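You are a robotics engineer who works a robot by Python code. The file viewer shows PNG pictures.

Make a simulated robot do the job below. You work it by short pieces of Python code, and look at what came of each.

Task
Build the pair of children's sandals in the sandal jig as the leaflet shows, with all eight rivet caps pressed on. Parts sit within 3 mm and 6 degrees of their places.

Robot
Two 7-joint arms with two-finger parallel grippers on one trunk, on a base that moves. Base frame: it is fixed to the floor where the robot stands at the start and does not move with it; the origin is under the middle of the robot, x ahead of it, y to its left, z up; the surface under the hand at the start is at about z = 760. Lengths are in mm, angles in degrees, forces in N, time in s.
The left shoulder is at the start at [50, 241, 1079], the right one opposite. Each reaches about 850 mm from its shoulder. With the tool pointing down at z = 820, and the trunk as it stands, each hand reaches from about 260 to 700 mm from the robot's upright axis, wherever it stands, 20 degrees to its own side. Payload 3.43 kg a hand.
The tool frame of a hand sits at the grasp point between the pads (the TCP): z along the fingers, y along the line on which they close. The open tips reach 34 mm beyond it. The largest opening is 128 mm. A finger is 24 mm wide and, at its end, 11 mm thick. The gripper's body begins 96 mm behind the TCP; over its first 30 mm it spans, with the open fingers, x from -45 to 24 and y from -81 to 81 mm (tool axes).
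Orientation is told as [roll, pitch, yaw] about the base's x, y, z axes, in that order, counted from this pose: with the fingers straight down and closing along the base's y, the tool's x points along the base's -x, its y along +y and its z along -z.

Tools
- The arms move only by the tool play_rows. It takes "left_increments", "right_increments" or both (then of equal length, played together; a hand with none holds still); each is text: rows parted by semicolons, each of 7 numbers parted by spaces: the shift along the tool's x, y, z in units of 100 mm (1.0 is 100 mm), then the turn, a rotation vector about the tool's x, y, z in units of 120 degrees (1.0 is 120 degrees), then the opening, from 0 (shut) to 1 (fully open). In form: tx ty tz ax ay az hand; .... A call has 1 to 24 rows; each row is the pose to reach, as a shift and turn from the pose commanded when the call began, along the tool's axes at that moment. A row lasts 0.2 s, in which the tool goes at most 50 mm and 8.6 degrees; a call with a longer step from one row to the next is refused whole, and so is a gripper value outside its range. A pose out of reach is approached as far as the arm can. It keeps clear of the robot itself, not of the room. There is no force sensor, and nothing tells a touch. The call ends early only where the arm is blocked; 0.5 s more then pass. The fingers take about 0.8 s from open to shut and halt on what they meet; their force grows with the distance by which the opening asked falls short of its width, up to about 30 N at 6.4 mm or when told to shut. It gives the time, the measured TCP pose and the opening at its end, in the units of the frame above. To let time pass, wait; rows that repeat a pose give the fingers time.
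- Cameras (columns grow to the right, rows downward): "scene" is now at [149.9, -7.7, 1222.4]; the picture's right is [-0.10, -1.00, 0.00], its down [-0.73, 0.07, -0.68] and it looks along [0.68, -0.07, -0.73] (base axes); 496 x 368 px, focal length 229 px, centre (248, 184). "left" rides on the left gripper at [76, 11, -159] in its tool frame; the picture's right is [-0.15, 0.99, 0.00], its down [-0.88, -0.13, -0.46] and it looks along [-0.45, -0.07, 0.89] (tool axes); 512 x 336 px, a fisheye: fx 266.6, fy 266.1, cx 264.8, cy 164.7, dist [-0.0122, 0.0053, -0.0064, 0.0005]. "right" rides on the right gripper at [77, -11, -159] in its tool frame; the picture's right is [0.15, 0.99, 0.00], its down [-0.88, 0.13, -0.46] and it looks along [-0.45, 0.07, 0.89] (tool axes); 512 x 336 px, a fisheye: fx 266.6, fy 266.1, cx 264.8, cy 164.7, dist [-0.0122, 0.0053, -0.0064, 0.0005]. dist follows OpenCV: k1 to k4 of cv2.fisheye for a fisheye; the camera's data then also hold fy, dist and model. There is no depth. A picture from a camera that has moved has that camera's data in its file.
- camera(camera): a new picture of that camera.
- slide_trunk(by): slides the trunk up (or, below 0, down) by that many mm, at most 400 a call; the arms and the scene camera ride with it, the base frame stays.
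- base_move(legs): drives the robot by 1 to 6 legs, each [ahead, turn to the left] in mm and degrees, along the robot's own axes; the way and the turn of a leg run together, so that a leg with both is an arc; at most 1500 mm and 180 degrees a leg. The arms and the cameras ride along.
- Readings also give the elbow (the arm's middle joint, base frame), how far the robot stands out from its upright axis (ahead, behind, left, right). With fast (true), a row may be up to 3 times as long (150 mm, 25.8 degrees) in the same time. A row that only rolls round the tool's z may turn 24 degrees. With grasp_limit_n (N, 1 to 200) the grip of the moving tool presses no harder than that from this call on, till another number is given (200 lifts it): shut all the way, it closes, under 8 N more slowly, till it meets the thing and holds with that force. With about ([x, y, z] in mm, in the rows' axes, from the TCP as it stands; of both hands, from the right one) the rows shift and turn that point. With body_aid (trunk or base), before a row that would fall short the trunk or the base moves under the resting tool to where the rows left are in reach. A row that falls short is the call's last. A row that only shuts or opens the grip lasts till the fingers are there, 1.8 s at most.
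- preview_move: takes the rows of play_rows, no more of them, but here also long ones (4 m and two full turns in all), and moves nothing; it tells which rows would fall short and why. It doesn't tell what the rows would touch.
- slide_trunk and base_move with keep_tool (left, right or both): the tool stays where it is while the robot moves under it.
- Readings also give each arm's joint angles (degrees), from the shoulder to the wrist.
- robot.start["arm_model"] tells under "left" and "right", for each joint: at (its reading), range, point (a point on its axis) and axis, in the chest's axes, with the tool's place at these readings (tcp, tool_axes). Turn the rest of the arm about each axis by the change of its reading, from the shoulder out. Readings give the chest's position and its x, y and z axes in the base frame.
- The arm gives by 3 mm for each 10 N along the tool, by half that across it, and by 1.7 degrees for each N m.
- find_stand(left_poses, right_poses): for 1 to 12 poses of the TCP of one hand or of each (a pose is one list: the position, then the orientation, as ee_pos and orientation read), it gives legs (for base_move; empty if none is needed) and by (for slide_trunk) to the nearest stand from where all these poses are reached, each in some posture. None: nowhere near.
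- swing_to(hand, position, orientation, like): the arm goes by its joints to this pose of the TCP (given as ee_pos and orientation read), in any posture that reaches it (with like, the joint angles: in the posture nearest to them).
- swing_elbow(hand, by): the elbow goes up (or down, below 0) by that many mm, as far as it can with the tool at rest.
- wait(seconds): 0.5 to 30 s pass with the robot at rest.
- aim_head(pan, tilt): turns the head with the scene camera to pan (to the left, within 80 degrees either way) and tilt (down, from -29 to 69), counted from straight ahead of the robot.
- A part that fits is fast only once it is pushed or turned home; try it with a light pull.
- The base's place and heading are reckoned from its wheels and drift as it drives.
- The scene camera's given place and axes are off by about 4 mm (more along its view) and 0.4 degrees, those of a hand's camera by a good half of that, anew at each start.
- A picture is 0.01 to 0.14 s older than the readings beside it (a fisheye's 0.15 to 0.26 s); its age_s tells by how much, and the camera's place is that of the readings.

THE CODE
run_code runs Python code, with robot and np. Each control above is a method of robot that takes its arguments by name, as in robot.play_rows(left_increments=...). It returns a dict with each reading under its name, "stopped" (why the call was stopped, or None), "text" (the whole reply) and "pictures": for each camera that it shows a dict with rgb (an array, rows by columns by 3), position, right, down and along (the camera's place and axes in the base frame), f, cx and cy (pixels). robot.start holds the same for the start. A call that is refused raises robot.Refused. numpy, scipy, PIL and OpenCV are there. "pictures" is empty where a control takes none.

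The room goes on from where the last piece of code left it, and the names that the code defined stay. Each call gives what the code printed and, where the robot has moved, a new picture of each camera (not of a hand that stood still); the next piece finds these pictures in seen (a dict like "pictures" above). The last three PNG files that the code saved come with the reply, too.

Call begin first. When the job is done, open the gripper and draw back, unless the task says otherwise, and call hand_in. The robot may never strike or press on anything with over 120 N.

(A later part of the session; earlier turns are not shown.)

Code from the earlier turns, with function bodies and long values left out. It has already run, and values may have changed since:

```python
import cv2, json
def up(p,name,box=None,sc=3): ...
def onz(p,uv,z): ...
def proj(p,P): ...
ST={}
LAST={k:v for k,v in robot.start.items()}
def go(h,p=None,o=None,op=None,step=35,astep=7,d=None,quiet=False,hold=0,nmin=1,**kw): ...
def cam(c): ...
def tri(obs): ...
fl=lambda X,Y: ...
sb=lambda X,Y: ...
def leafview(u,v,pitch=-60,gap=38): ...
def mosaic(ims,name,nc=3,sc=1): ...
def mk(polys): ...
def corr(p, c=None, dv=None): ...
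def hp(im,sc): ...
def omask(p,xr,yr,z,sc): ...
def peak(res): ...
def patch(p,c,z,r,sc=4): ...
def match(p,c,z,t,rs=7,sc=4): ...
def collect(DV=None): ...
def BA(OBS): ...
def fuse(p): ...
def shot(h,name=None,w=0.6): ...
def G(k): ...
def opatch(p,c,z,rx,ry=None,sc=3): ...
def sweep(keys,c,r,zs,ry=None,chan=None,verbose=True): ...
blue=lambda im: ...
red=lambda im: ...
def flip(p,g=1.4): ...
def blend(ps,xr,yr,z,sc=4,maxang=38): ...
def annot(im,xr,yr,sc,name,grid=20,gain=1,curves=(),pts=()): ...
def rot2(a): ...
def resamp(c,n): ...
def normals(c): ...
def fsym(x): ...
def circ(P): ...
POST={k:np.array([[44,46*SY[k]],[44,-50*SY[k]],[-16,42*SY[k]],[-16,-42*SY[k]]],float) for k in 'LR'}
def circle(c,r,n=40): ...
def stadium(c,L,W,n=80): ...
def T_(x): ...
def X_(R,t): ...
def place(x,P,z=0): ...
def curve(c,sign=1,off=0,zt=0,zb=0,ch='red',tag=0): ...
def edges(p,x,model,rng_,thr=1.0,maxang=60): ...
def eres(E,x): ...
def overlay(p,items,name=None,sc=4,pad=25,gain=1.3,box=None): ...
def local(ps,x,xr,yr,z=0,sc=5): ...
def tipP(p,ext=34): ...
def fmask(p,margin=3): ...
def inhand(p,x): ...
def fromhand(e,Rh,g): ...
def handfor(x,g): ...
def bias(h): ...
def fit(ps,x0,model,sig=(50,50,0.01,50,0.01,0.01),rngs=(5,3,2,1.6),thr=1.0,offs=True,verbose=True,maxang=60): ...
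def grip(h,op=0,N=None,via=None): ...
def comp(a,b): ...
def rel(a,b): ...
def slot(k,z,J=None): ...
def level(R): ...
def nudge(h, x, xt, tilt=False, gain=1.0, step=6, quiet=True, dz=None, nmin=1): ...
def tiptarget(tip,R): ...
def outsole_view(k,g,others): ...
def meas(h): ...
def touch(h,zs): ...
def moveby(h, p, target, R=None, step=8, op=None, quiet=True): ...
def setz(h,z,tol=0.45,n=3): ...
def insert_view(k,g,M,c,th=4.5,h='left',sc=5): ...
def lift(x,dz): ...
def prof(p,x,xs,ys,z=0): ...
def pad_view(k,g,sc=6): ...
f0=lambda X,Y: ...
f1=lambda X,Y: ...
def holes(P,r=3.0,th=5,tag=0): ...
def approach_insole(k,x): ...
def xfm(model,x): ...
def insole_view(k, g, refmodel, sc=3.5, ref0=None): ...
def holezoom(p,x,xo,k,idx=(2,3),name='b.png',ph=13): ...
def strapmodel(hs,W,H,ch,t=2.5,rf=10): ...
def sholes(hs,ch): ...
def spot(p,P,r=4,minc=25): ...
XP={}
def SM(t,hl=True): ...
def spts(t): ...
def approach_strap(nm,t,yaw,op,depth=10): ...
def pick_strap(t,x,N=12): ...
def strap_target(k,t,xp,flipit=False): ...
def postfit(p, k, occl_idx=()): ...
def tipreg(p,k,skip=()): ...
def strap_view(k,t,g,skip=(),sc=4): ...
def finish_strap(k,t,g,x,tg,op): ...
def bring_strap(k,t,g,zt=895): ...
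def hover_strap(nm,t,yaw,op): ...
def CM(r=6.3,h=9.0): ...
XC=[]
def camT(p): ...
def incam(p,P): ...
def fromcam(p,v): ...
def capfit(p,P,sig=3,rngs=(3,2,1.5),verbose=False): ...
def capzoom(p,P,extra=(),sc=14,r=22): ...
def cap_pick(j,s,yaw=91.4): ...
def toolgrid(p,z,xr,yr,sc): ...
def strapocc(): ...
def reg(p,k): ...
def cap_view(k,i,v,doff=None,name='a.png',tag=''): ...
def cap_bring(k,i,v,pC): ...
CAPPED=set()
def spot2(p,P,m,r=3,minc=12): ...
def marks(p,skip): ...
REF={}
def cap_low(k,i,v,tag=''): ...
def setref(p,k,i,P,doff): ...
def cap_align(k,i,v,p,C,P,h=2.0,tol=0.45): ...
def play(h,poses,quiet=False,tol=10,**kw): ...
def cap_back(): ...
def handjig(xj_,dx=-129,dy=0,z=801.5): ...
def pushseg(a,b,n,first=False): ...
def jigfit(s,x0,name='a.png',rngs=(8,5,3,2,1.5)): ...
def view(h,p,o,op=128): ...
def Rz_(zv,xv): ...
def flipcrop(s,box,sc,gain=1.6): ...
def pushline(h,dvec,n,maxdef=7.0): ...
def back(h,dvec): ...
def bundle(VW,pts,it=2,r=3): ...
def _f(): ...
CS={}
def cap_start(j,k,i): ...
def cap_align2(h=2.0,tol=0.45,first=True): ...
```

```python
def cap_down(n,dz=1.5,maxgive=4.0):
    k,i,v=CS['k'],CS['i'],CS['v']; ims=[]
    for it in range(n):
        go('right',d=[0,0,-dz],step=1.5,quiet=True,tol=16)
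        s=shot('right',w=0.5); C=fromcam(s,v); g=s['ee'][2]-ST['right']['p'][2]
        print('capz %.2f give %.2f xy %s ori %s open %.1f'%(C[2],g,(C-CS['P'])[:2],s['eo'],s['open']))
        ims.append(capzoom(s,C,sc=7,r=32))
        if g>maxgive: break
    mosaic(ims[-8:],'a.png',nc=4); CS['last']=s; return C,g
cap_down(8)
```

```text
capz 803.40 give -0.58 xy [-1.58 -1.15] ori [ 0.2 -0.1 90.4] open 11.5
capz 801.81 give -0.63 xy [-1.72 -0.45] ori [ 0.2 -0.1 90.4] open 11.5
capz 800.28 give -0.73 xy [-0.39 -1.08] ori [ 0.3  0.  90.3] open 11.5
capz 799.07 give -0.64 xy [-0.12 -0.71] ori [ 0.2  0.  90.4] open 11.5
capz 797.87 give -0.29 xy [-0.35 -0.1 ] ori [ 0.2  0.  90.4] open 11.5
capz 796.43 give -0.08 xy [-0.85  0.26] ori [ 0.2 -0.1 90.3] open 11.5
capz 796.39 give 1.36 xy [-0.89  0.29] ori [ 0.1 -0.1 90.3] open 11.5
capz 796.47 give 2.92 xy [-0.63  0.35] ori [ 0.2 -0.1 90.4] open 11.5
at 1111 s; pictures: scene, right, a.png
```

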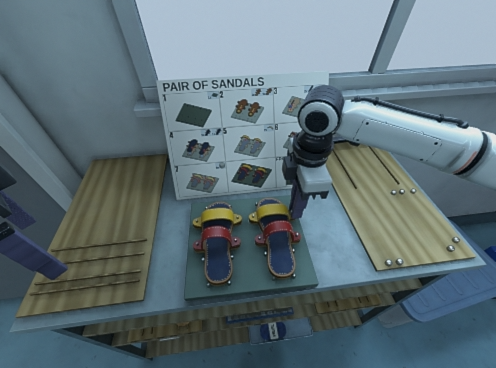

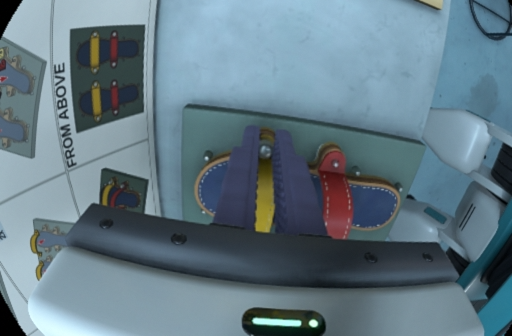

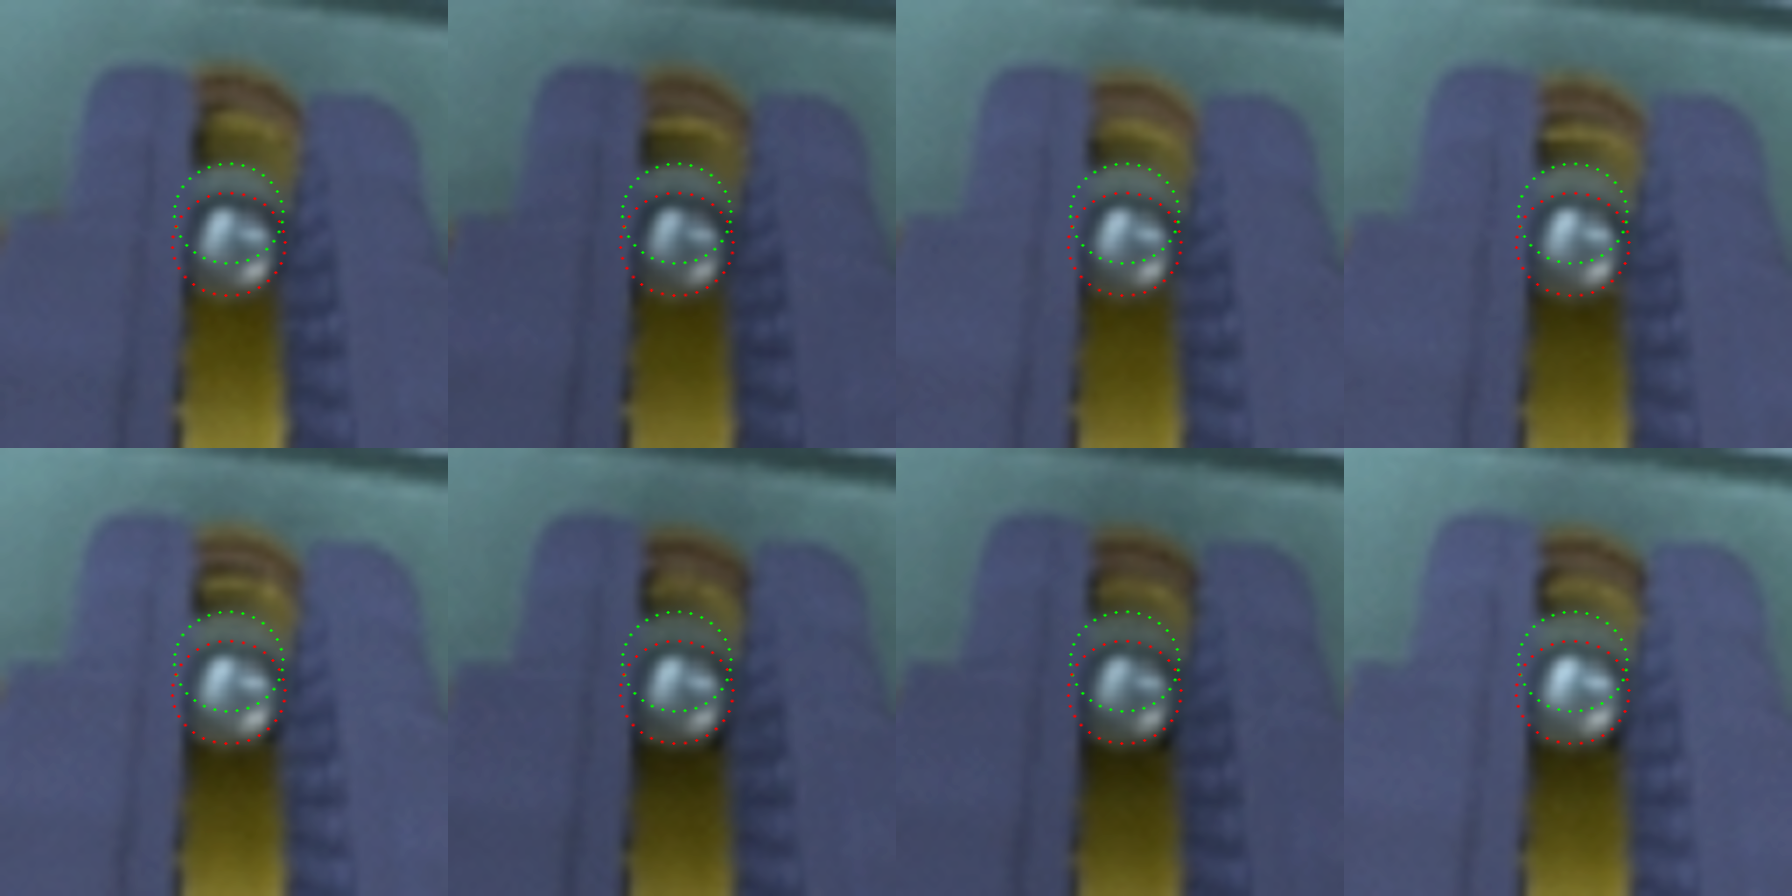

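```python
cap_down(4,maxgive=8.5)
```

```text
capz 796.48 give 4.42 xy [-0.6  0.4] ori [ 0.2 -0.1 90.4] open 11.5
capz 796.42 give 5.82 xy [-0.56  0.45] ori [ 0.2 -0.1 90.4] open 11.5
capz 796.76 give 7.67 xy [-0.61 -0.41] ori [ 0.2 -0.1 90.4] open 11.5
capz 795.00 give 7.42 xy [-0.14 -0.8 ] ori [ 0.  -0.2 90.4] open 11.7
at 1114 s; pictures: scene, a.png
```

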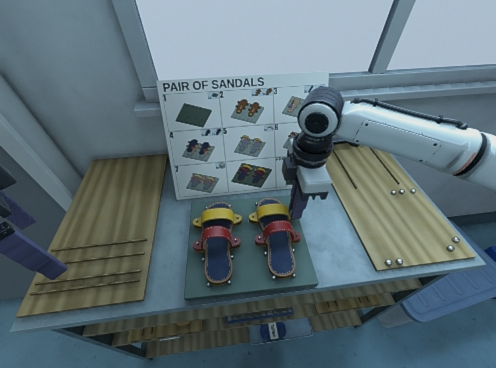

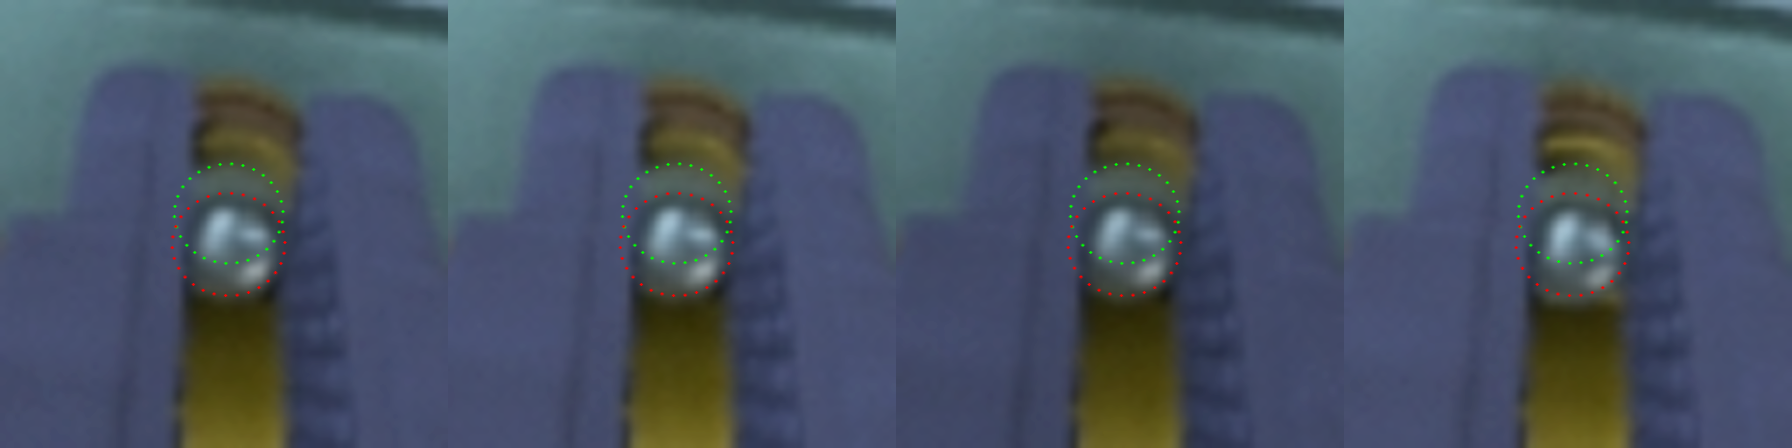

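```python
def cap_pull(h=3.0):
    k,i,v=CS['k'],CS['i'],CS['v']
    z0=LAST['right_ee_pos'][2]
    tgt=ST['right']['p'].copy(); tgt[2]=z0-0.3
    go('right',tgt,step=2,quiet=True,tol=16)
    s0=shot('right'); C0=fromcam(s0,v)
    go('right',d=[0,0,h+0.5],step=1.5,quiet=True)
    s1=shot('right'); C1=fromcam(s1,v)
    print('z',s0['ee'][2],s1['ee'][2],'give',s0['ee'][2]-tgt[2],s1['ee'][2]-ST['right']['p'][2])
    m0=marks(s0,(k,i)); m1=marks(s1,(k,i))
    for j in m0:
        if j in m1: print(j,(m1[j]-m0[j])[:2])
    c=proj(s0,C0)[0]; box=(int(c[0])-75,int(c[1])-40,int(c[0])+90,int(c[1])+55)
    mosaic([overlay(s,[np.array([C0])*0],sc=7,box=box,gain=1.25) for s in (s0,s1)],'a.png',nc=1)
    CS.update(s0=s0,s1=s1,zrest=tgt[2])
cap_pull()
```

```text
z 831.3567040151847 832.9278228595862 give 0.35670401518473227 -1.572177140413828
3 [-0.04  0.99]
7 [0.22 0.66]
11 [0.03 0.93]
('R', 2) [-0.99  1.43]
at 1117 s; pictures: scene, a.png
```

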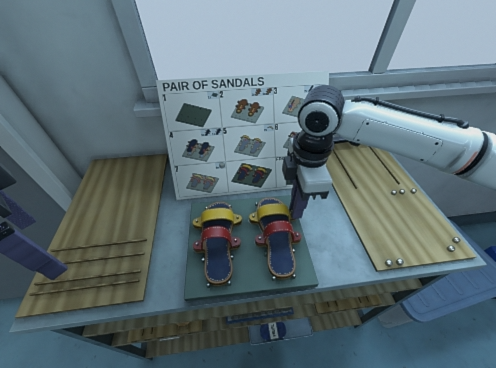

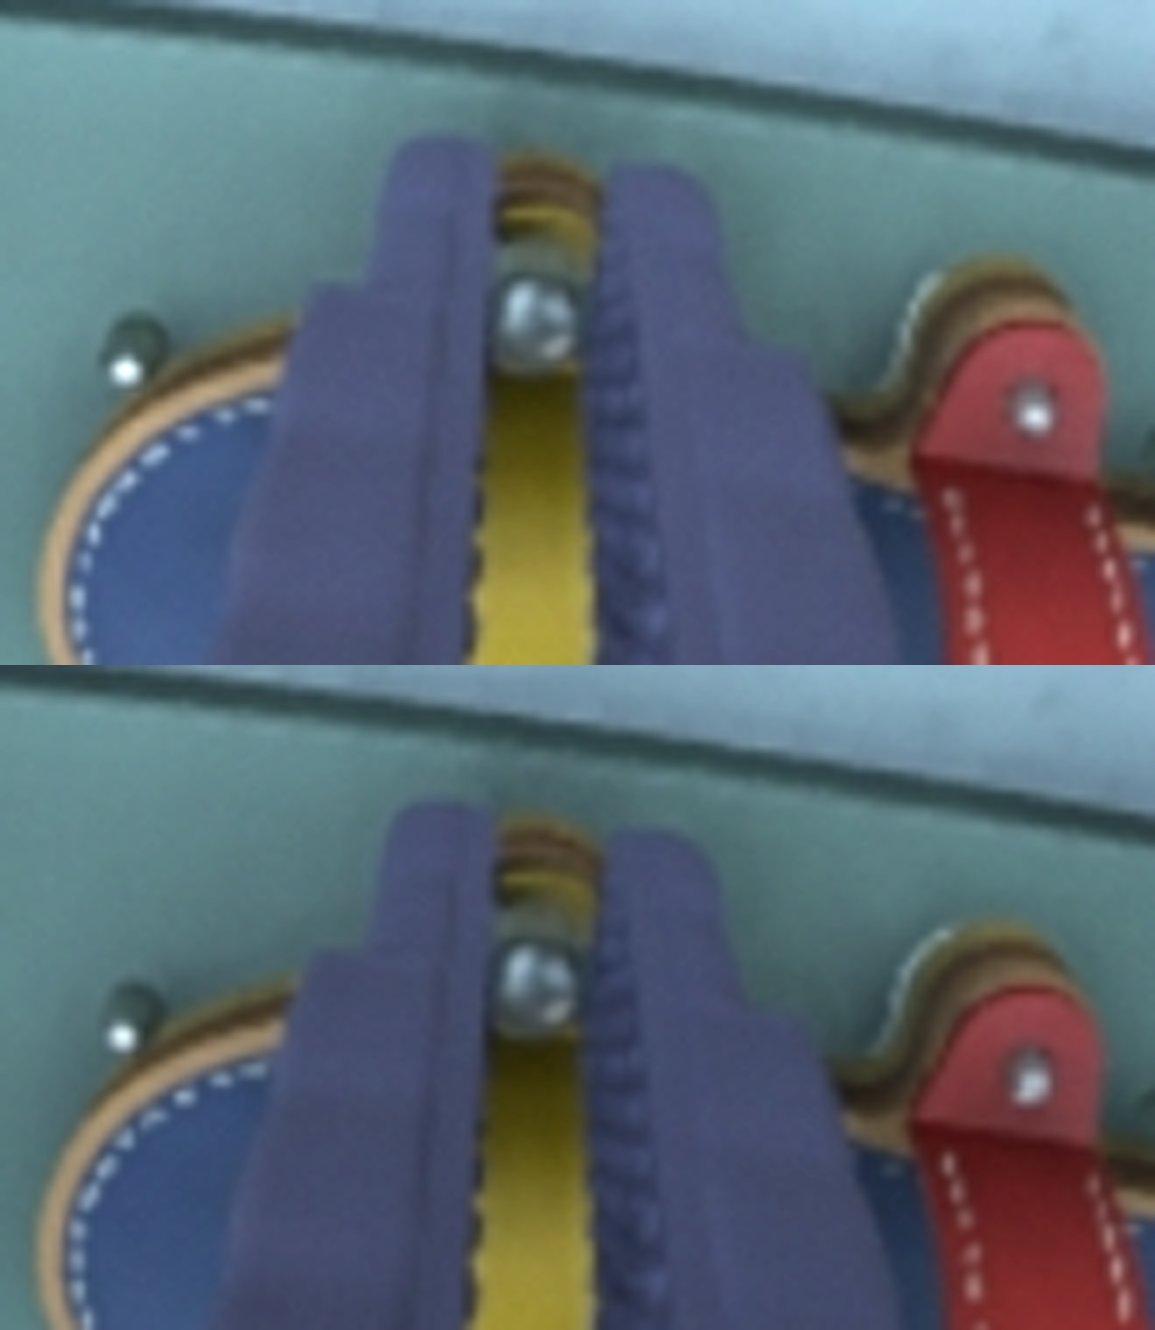

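```python
def _f():
    k,i,v=CS['k'],CS['i'],CS['v']; s0=CS['s0']; C0=fromcam(s0,v)
    go('right',d=[0,0,3],step=1.5,quiet=True)
    s1=shot('right'); print('z',s0['ee'],s1['ee'],'give',s1['ee'][2]-ST['right']['p'][2],s1['eo'])
    m0=marks(s0,(k,i)); m1=marks(s1,(k,i))
    for j in m0:
        if j in m1: print(j,(m1[j]-m0[j])[:2])
    c=proj(s0,C0)[0]; box=(int(c[0])-75,int(c[1])-40,int(c[0])+130,int(c[1])+70)
    mosaic([overlay(s,[np.array([C0])*0],sc=6,box=box,gain=1.25) for s in (s0,s1)],'a.png',nc=1)
    a,b=[s['rgb'][box[1]:box[3],box[0]:box[2]].astype(float) for s in (s0,s1)]
    up(np.clip(128+2.5*(b*a.mean()/b.mean()-a),0,255).astype(np.uint8),'b.png',sc=6)
_f()
```

```text
z [ 534.79 -143.04  831.36] [ 534.96 -143.23  836.1 ] give -1.3959937592721872 [ 0.2  0.1 90.4]
3 [ 0.94 -0.41]
7 [ 1.22 -0.58]
11 [ 1.45 -0.66]
('R', 2) [-1.34  1.89]
at 1119 s; pictures: scene, right, a.png, b.png
```

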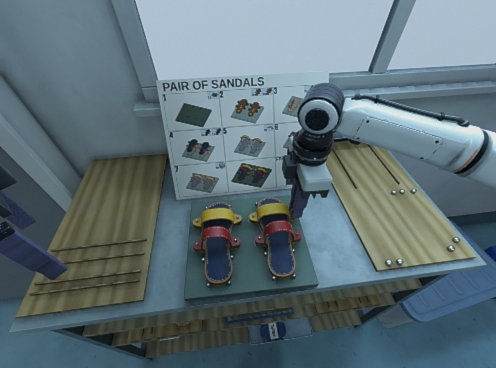

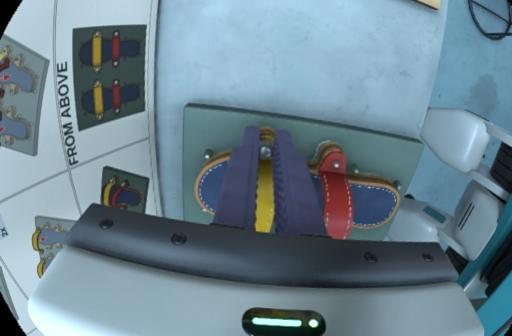

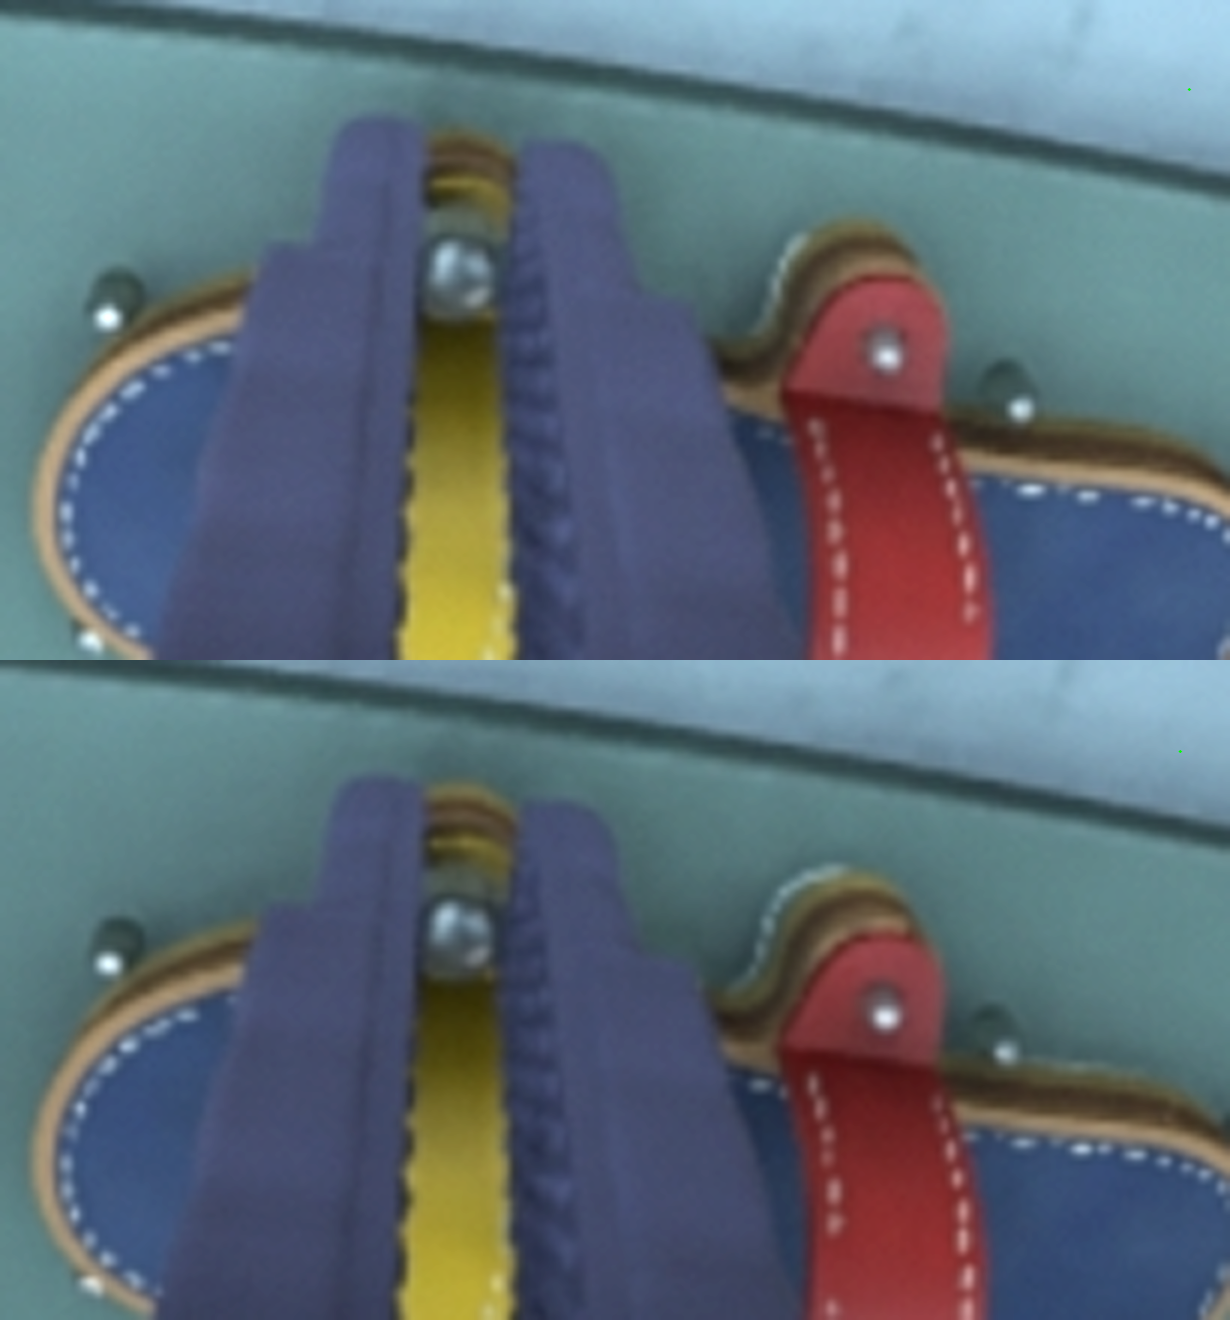

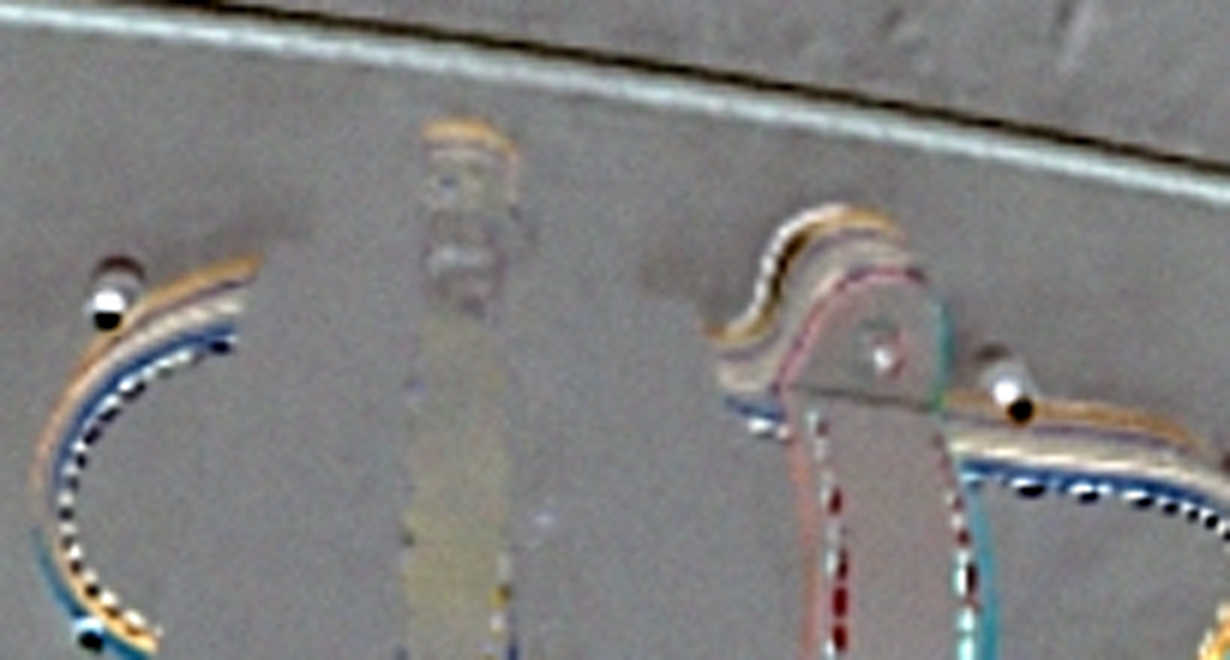

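```python
def cap_release():
    k,i,v=CS['k'],CS['i'],CS['v']
    tgt=ST['right']['p'].copy(); tgt[2]=CS['zrest']-2.0
    go('right',tgt,step=1.5,quiet=True,tol=16)
    s=shot('right'); print('down z',s['ee'][2],'give',s['ee'][2]-tgt[2])
    go('right',d=[0,0,1.8],step=1.5,quiet=True)
    grip('right',22,200)
    go('right',d=[0,0,14],step=4,quiet=True)
    s=shot('right'); Pp=np.r_[CS['P'][:2],796.5]; c=capfit(s,Pp); print('cap at',c,'post',Pp)
    z1=capzoom(s,c,sc=9,r=32)
    go('right',[*ST['right']['p'][:2],900],step=20,quiet=True)
    if (k,i) not in CAPPED: (CAPPED.add if isinstance(CAPPED,set) else CAPPED.append)((k,i))
    grip('right',100,200)
    s=shot('right'); z2=overlay(s,[place(XP[k],POST[k])],sc=4,pad=45)
    mosaic([z1,z2],'a.png',nc=2)
    return s
s_=cap_release(); print(CAPPED)
```

```text
down z 831.2067040151846 give 2.2067040151846413
right opening 21.6
cap at [ 534.86 -136.45  796.5 ] post [ 534.97 -136.36  796.5 ]
right opening 99.5
{('R', 0)}
at 1128 s; pictures: scene, right, a.png
```

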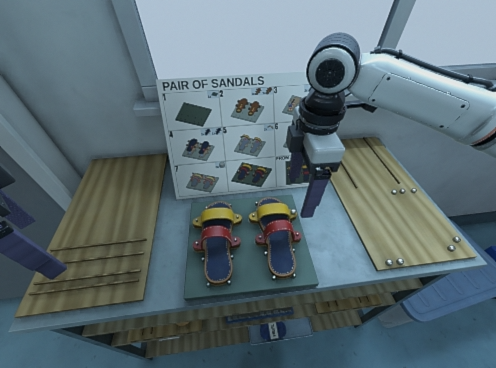

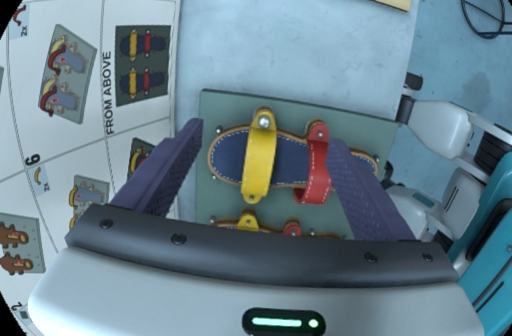

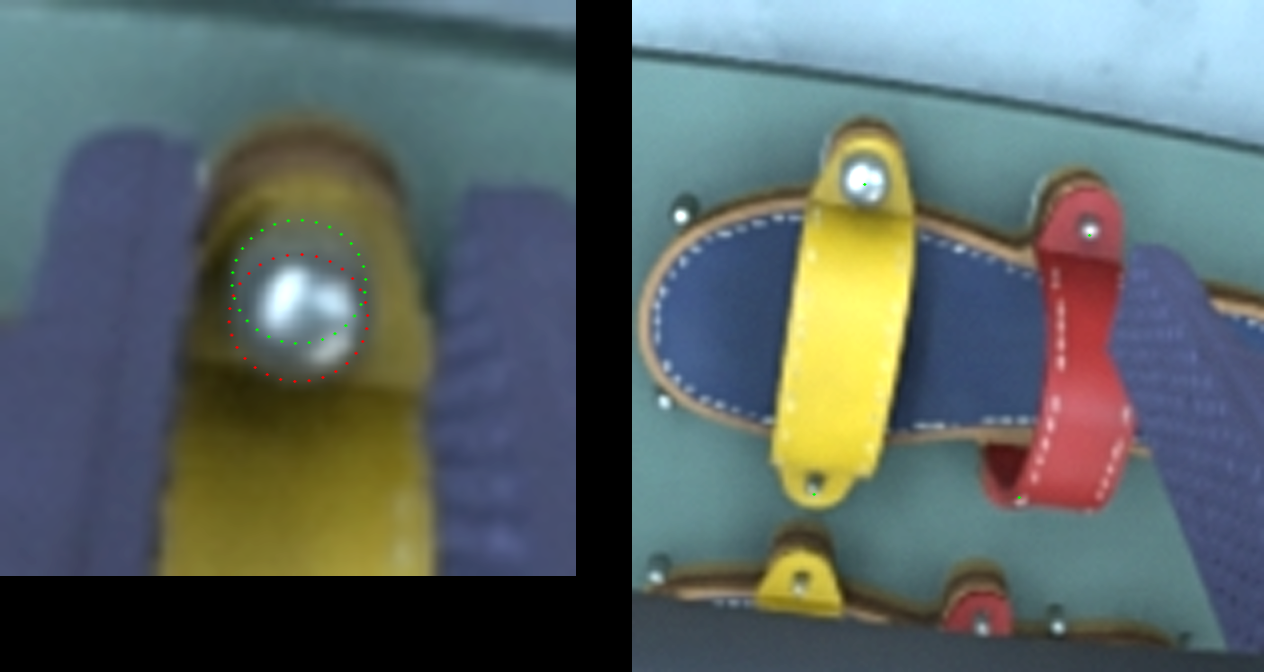

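```python
def cap_bring(k,i,v,pC,hh=27):
    cap_view.ims=[]
    Ps=place(XP[k],POST[k][[i]])[0]; off=fromcam(pC,v)-pC['ee']
    go('right',[*ST['right']['p'][:2],905],quiet=True)
    go('right',[*(Ps-off)[:2],905],quiet=True)
    s=shot('right',w=0.5); C=fromcam(s,v); d=Ps+[0,0,hh]-C; assert np.hypot(*d[:2])<6,d
    go('right',d=[d[0]*0.8,d[1]*0.8,d[2]],step=12,quiet=True)
    return cap_view(k,i,v,tag='high')
def cap_start(j,k,i):
    s=-1 if (k,i) in (('R',0),('R',2),('L',1),('L',3)) else 1
    v,pk=cap_pick(j,s,yaw=90.5)
    import shutil; shutil.copy('a.png','b.png')
    CS.clear(); CS.update(j=j,k=k,i=i,s=s,v=v,pk=pk)
    p,C,Pp,doff=cap_bring(k,i,v,pk,27 if s<0 else 33)
    setref(p,k,i,Pp,doff); REF['Pstored']=Pp.copy(); CS.update(p=p,C=C,P=Pp,doff=doff)
    shutil.copy('a.png','c.png')
    return doff
def cap_align2(h=2.0,tol=0.45,first=True):
    k,i,v=CS['k'],CS['i'],CS['v']; p,C,Pp=CS['p'],CS['C'],CS['P']
    if first:
        d=Pp+[0,0,h+2]-C; assert np.hypot(*d[:2])<5 and -36<d[2]<0, d
        go('right',d=d,step=6,quiet=True)
        p,C,Pp=cap_low(k,i,v,'low')
    for it in range(5):
        e=Pp+[0,0,h]-C; assert np.hypot(*e[:2])<4 and abs(e[2])<5, e
        if np.hypot(*e[:2])<tol and it>0: break
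        go('right',d=e*[0.75,0.75,1 if abs(e[2])>0.8 else 0],step=3,quiet=True)
        p,C,Pp=cap_low(k,i,v,'low')
    CS.update(p=p,C=C,P=Pp)
d_=cap_start(1,'R',2)
if np.linalg.norm(d_)<1.5: cap_align2()
```

```text
z 805.5778228595861
open [-5.17  0.78 35.96]
right opening 11.9
opening 11.9 z at grip 805.5778228595861
spot [0.08 0.45 0.  ] strength 20
high cap-post [-0.72  1.22 25.78] cap-stored [-0.11  0.35 25.84] n 48 dz -1.1 ee [ 473.87 -137.99  864.75] open 11.9
marks [2, 3, 11]
low cap-post [0.16 0.09 4.71] | marks [0.17 0.09] 3 [0.25 0.16] blue [0.05 0.13] stored [0.33 0.04] dz -0.3 z 843.7
low cap-post [ 0.01 -1.09  1.9 ] | marks [-0.01 -1.03] 3 [0.19 0.09] blue [ 0.07 -1.11] stored [-0.03 -1.25] dz -0.5 z 840.9
low cap-post [0.12 0.15 1.78] | marks [0.17 0.16] 3 [0.17 0.07] blue [0.31 0.05] stored [-0.46  0.28] dz -0.6 z 840.8
at 1147 s; pictures: scene, right, b.png, c.png, a.png
```

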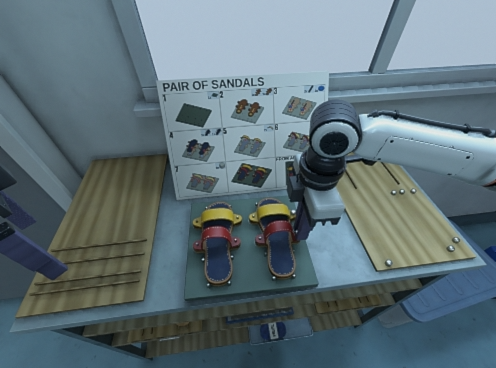

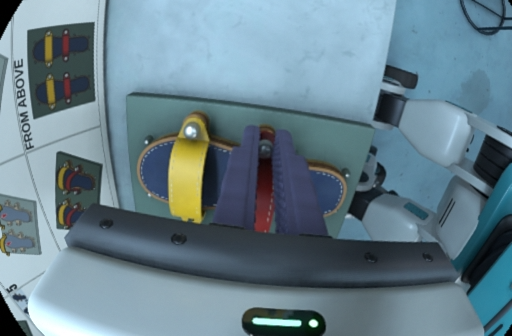

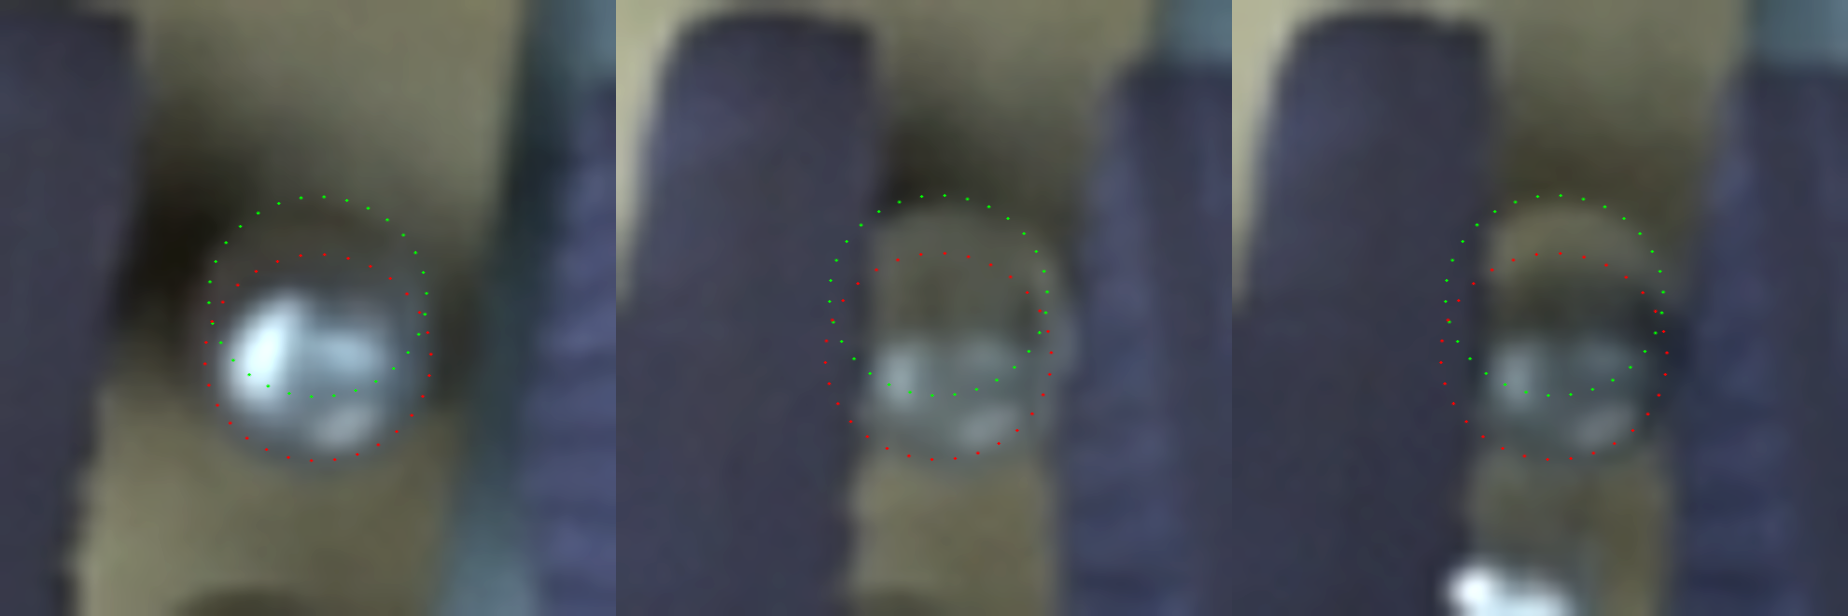

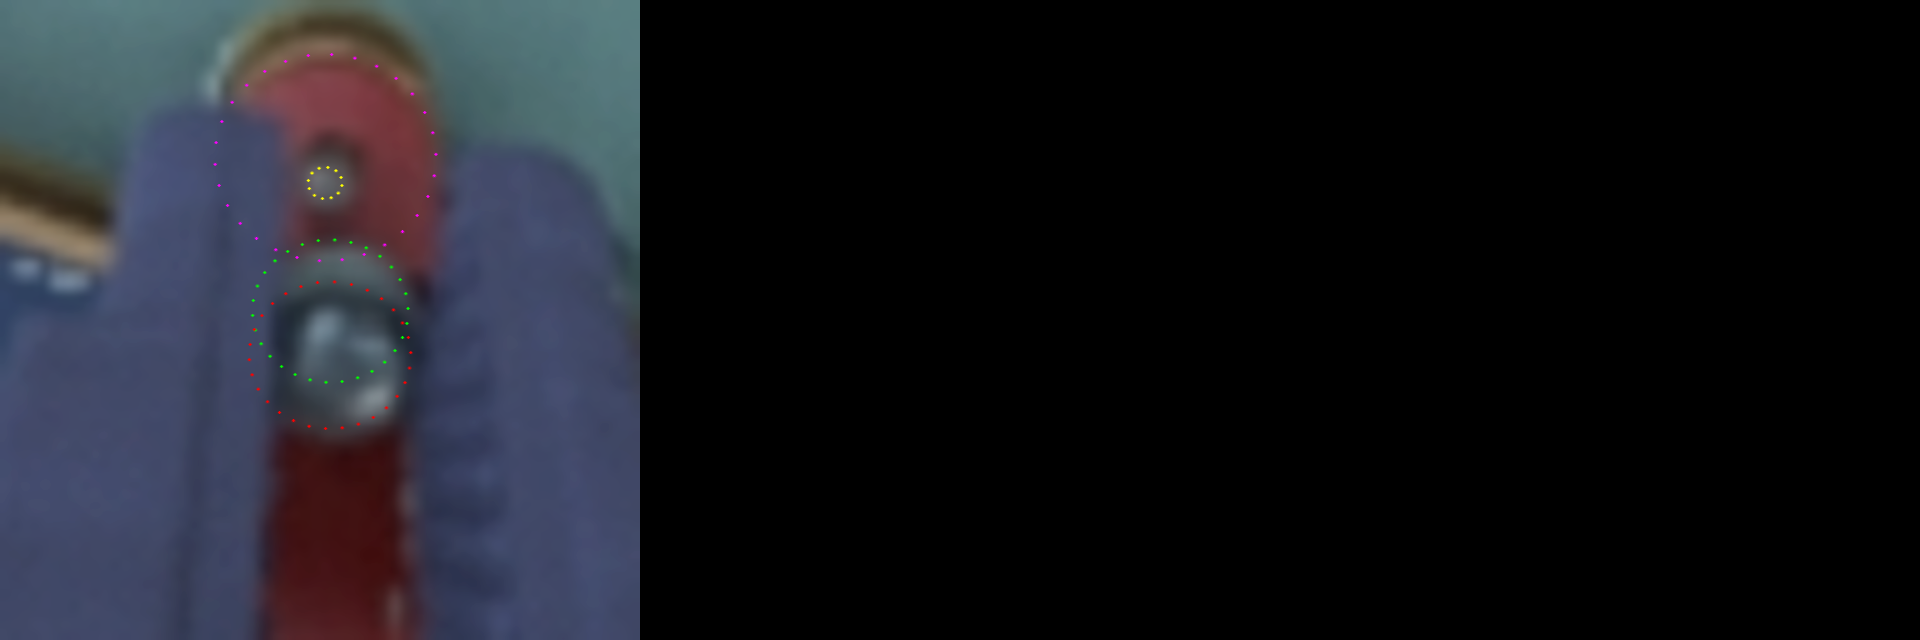

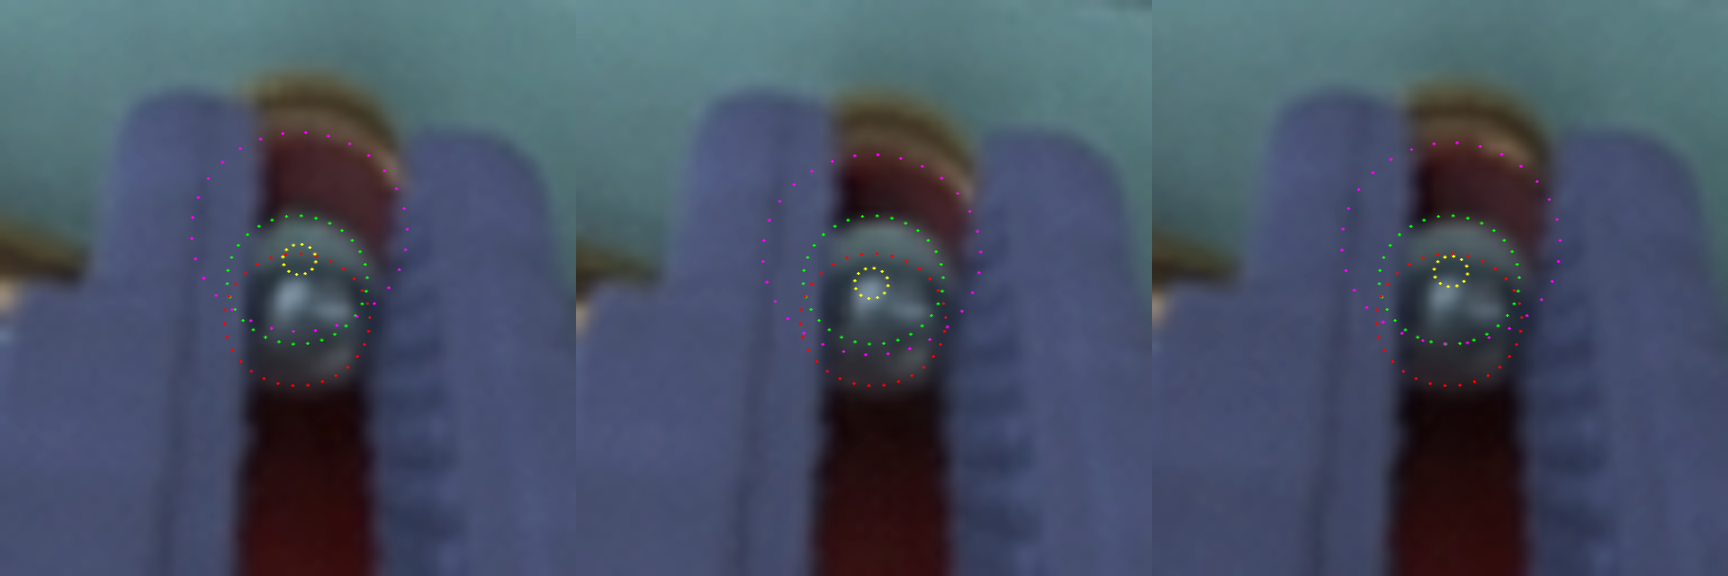

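```python
def vshift(du,dv):
    s=CS['p']; C=fromcam(s,CS['v']); uv=proj(s,C)[0]+[du,dv]; C2=onz(s,uv,C[2]); CS['v']=incam(s,C2); CS['C']=C2; print('cap model moved',C2-C)
def cap_press():
    k,i,v=CS['k'],CS['i'],CS['v']; ims=[]
    for it in range(16):
        go('right',d=[0,0,-1.5],step=1.5,quiet=True,tol=16)
        s=shot('right',w=0.5); C=fromcam(s,v); g=s['ee'][2]-ST['right']['p'][2]
        print('capz %.2f give %.2f xy %s open %.1f'%(C[2],g,(C-CS['P'])[:2],s['open']))
        ims.append(capzoom(s,C,sc=7,r=32))
        if C[2]>799 and g>2.0: print('BLOCKED HIGH'); break
        if g>6.8 or C[2]<795.4: break
    mosaic(ims[::2][-7:]+ims[-1:],'a.png',nc=4); CS['last']=s; return C[2]<797.8
vshift(0.7,0.6); cap_align2(first=False)
ok_=cap_press(); print(ok_)
```

```text
cap model moved [-0.63  0.43  0.  ]
low cap-post [0.58 0.11 1.76] | marks [0.62 0.3 ] 3 [0.19 0.31] blue [0.67 0.28] stored [ 0.24 -0.93] dz -0.5 z 840.9
low cap-post [-0.54  0.25  2.31] | marks [-0.61  0.18] 3 [0.39 0.2 ] blue [-0.52  0.06] stored [-0.34  0.84] dz 0.0 z 841.4
low cap-post [0.54 0.18 2.09] | marks [0.6  0.14] 3 [0.37 0.23] blue [0.7  0.02] stored [0.01 0.66] dz -0.3 z 841.1
low cap-post [-0.11 -0.18  1.56] | marks [-0.13 -0.08] 3 [0.11 0.14] blue [-0.07 -0.17] stored [-0.11 -0.6 ] dz -0.8 z 840.5
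capz 802.73 give -1.02 xy [-0.24 -0.52] open 11.9
capz 802.58 give 0.18 xy [0.12 0.1 ] open 11.9
capz 800.61 give -0.42 xy [-1.11 -0.32] open 11.9
capz 799.92 give 0.43 xy [-0.49  0.82] open 11.9
capz 796.67 give -1.12 xy [-0.57 -0.91] open 11.9
capz 796.44 give 0.18 xy [-0.44 -0.9 ] open 11.9
capz 796.43 give 1.67 xy [-0.54 -0.93] open 11.9
capz 796.42 give 3.24 xy [-0.51 -0.98] open 11.9
capz 797.04 give 5.29 xy [-0.56 -0.61] open 11.9
capz 796.98 give 6.69 xy [-0.51 -0.55] open 11.9
capz 795.35 give 6.57 xy [-0.18 -0.  ] open 11.9
True
at 1162 s; pictures: scene, right, a.png
```

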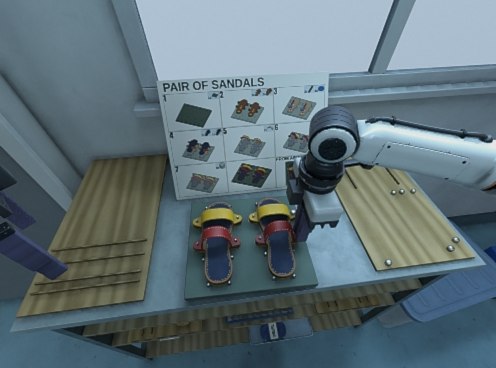

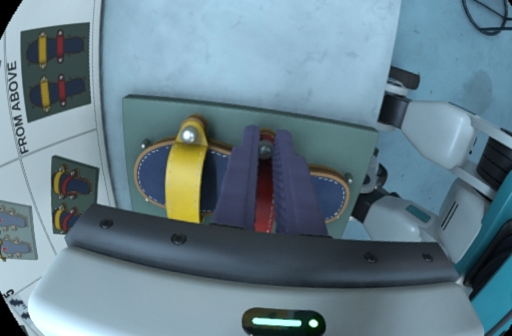

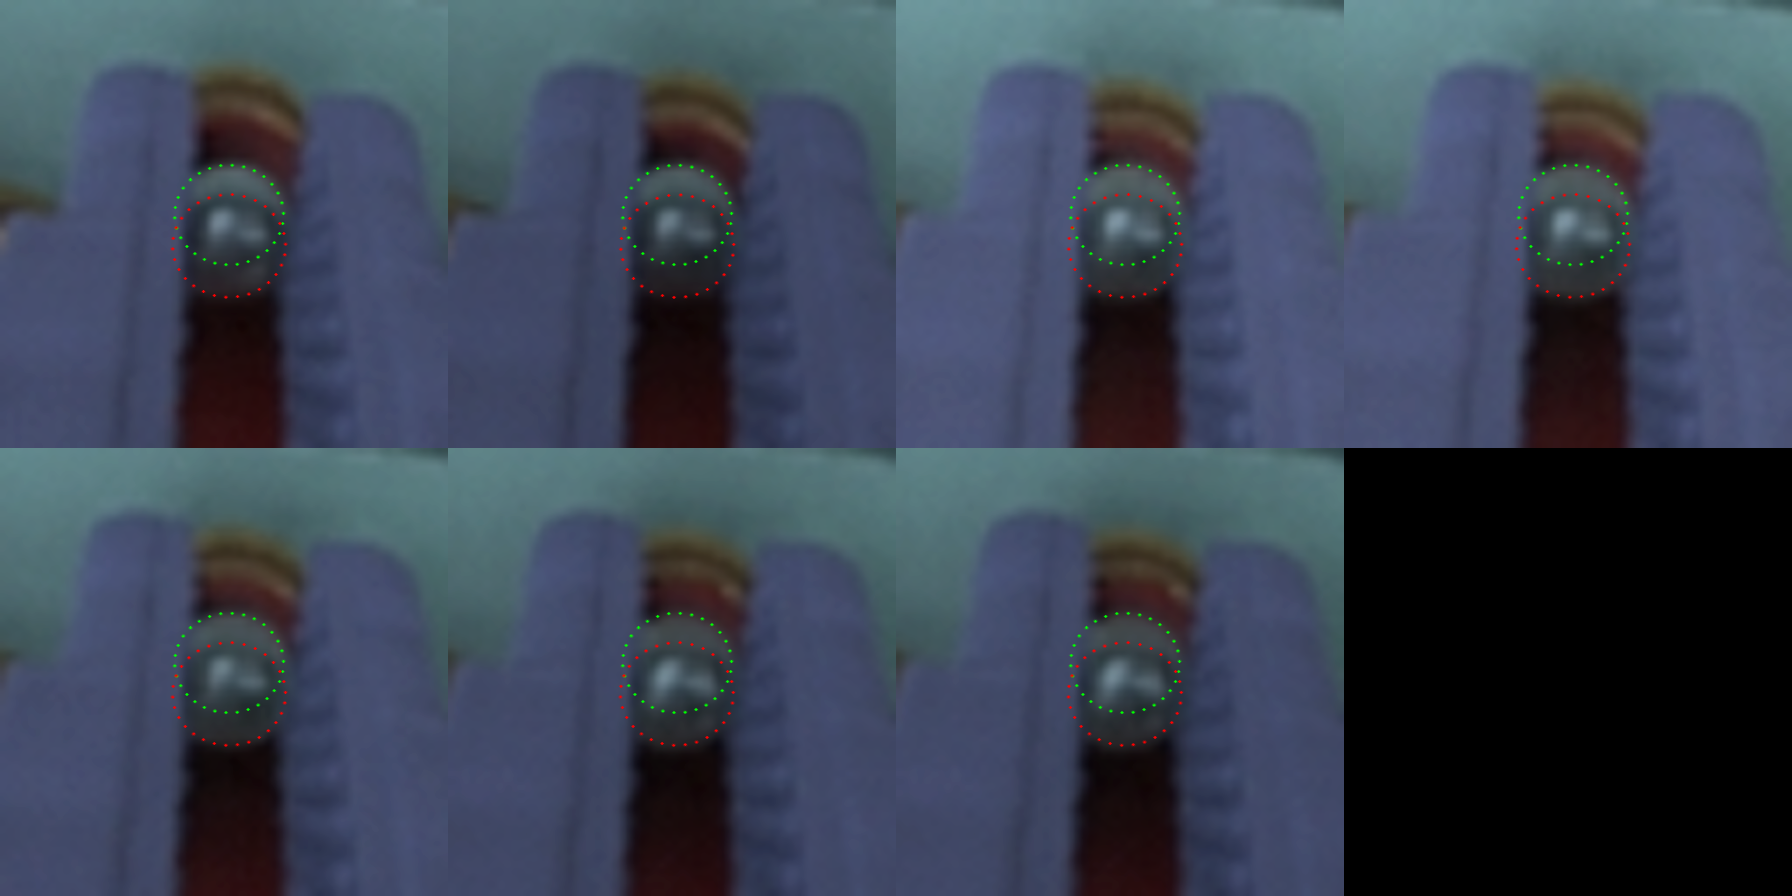

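```python
def cap_pull(h=5.0):
    k,i,v=CS['k'],CS['i'],CS['v']
    z0=LAST['right_ee_pos'][2]
    tgt=ST['right']['p'].copy(); tgt[2]=z0-0.3
    go('right',tgt,step=2,quiet=True,tol=16)
    s0=shot('right'); C0=fromcam(s0,v)
    go('right',d=[0,0,h+1],step=1.5,quiet=True)
    s1=shot('right')
    print('z',s0['ee'][2],s1['ee'][2],'give',s0['ee'][2]-tgt[2],s1['ee'][2]-ST['right']['p'][2])
    c=proj(s0,C0)[0]; box=(int(c[0])-115,int(c[1])-60,int(c[0])+115,int(c[1])+60)
    a,b=[s['rgb'][box[1]:box[3],box[0]:box[2]].astype(float) for s in (s0,s1)]
    df=np.clip(128+2.5*(b*a.mean()/b.mean()-a),0,255).astype(np.uint8)
    mosaic([np.clip(a*1.25,0,255).astype(np.uint8),np.clip(b*1.25,0,255).astype(np.uint8),df],'p.png',nc=1,sc=4)
    CS.update(s0=s0,s1=s1,zrest=tgt[2])
cap_pull()
```

```text
z 831.9831300088355 833.9366511965361 give 1.1831300088354055 -2.863348803463964
at 1165 s; pictures: scene, right, p.png
```

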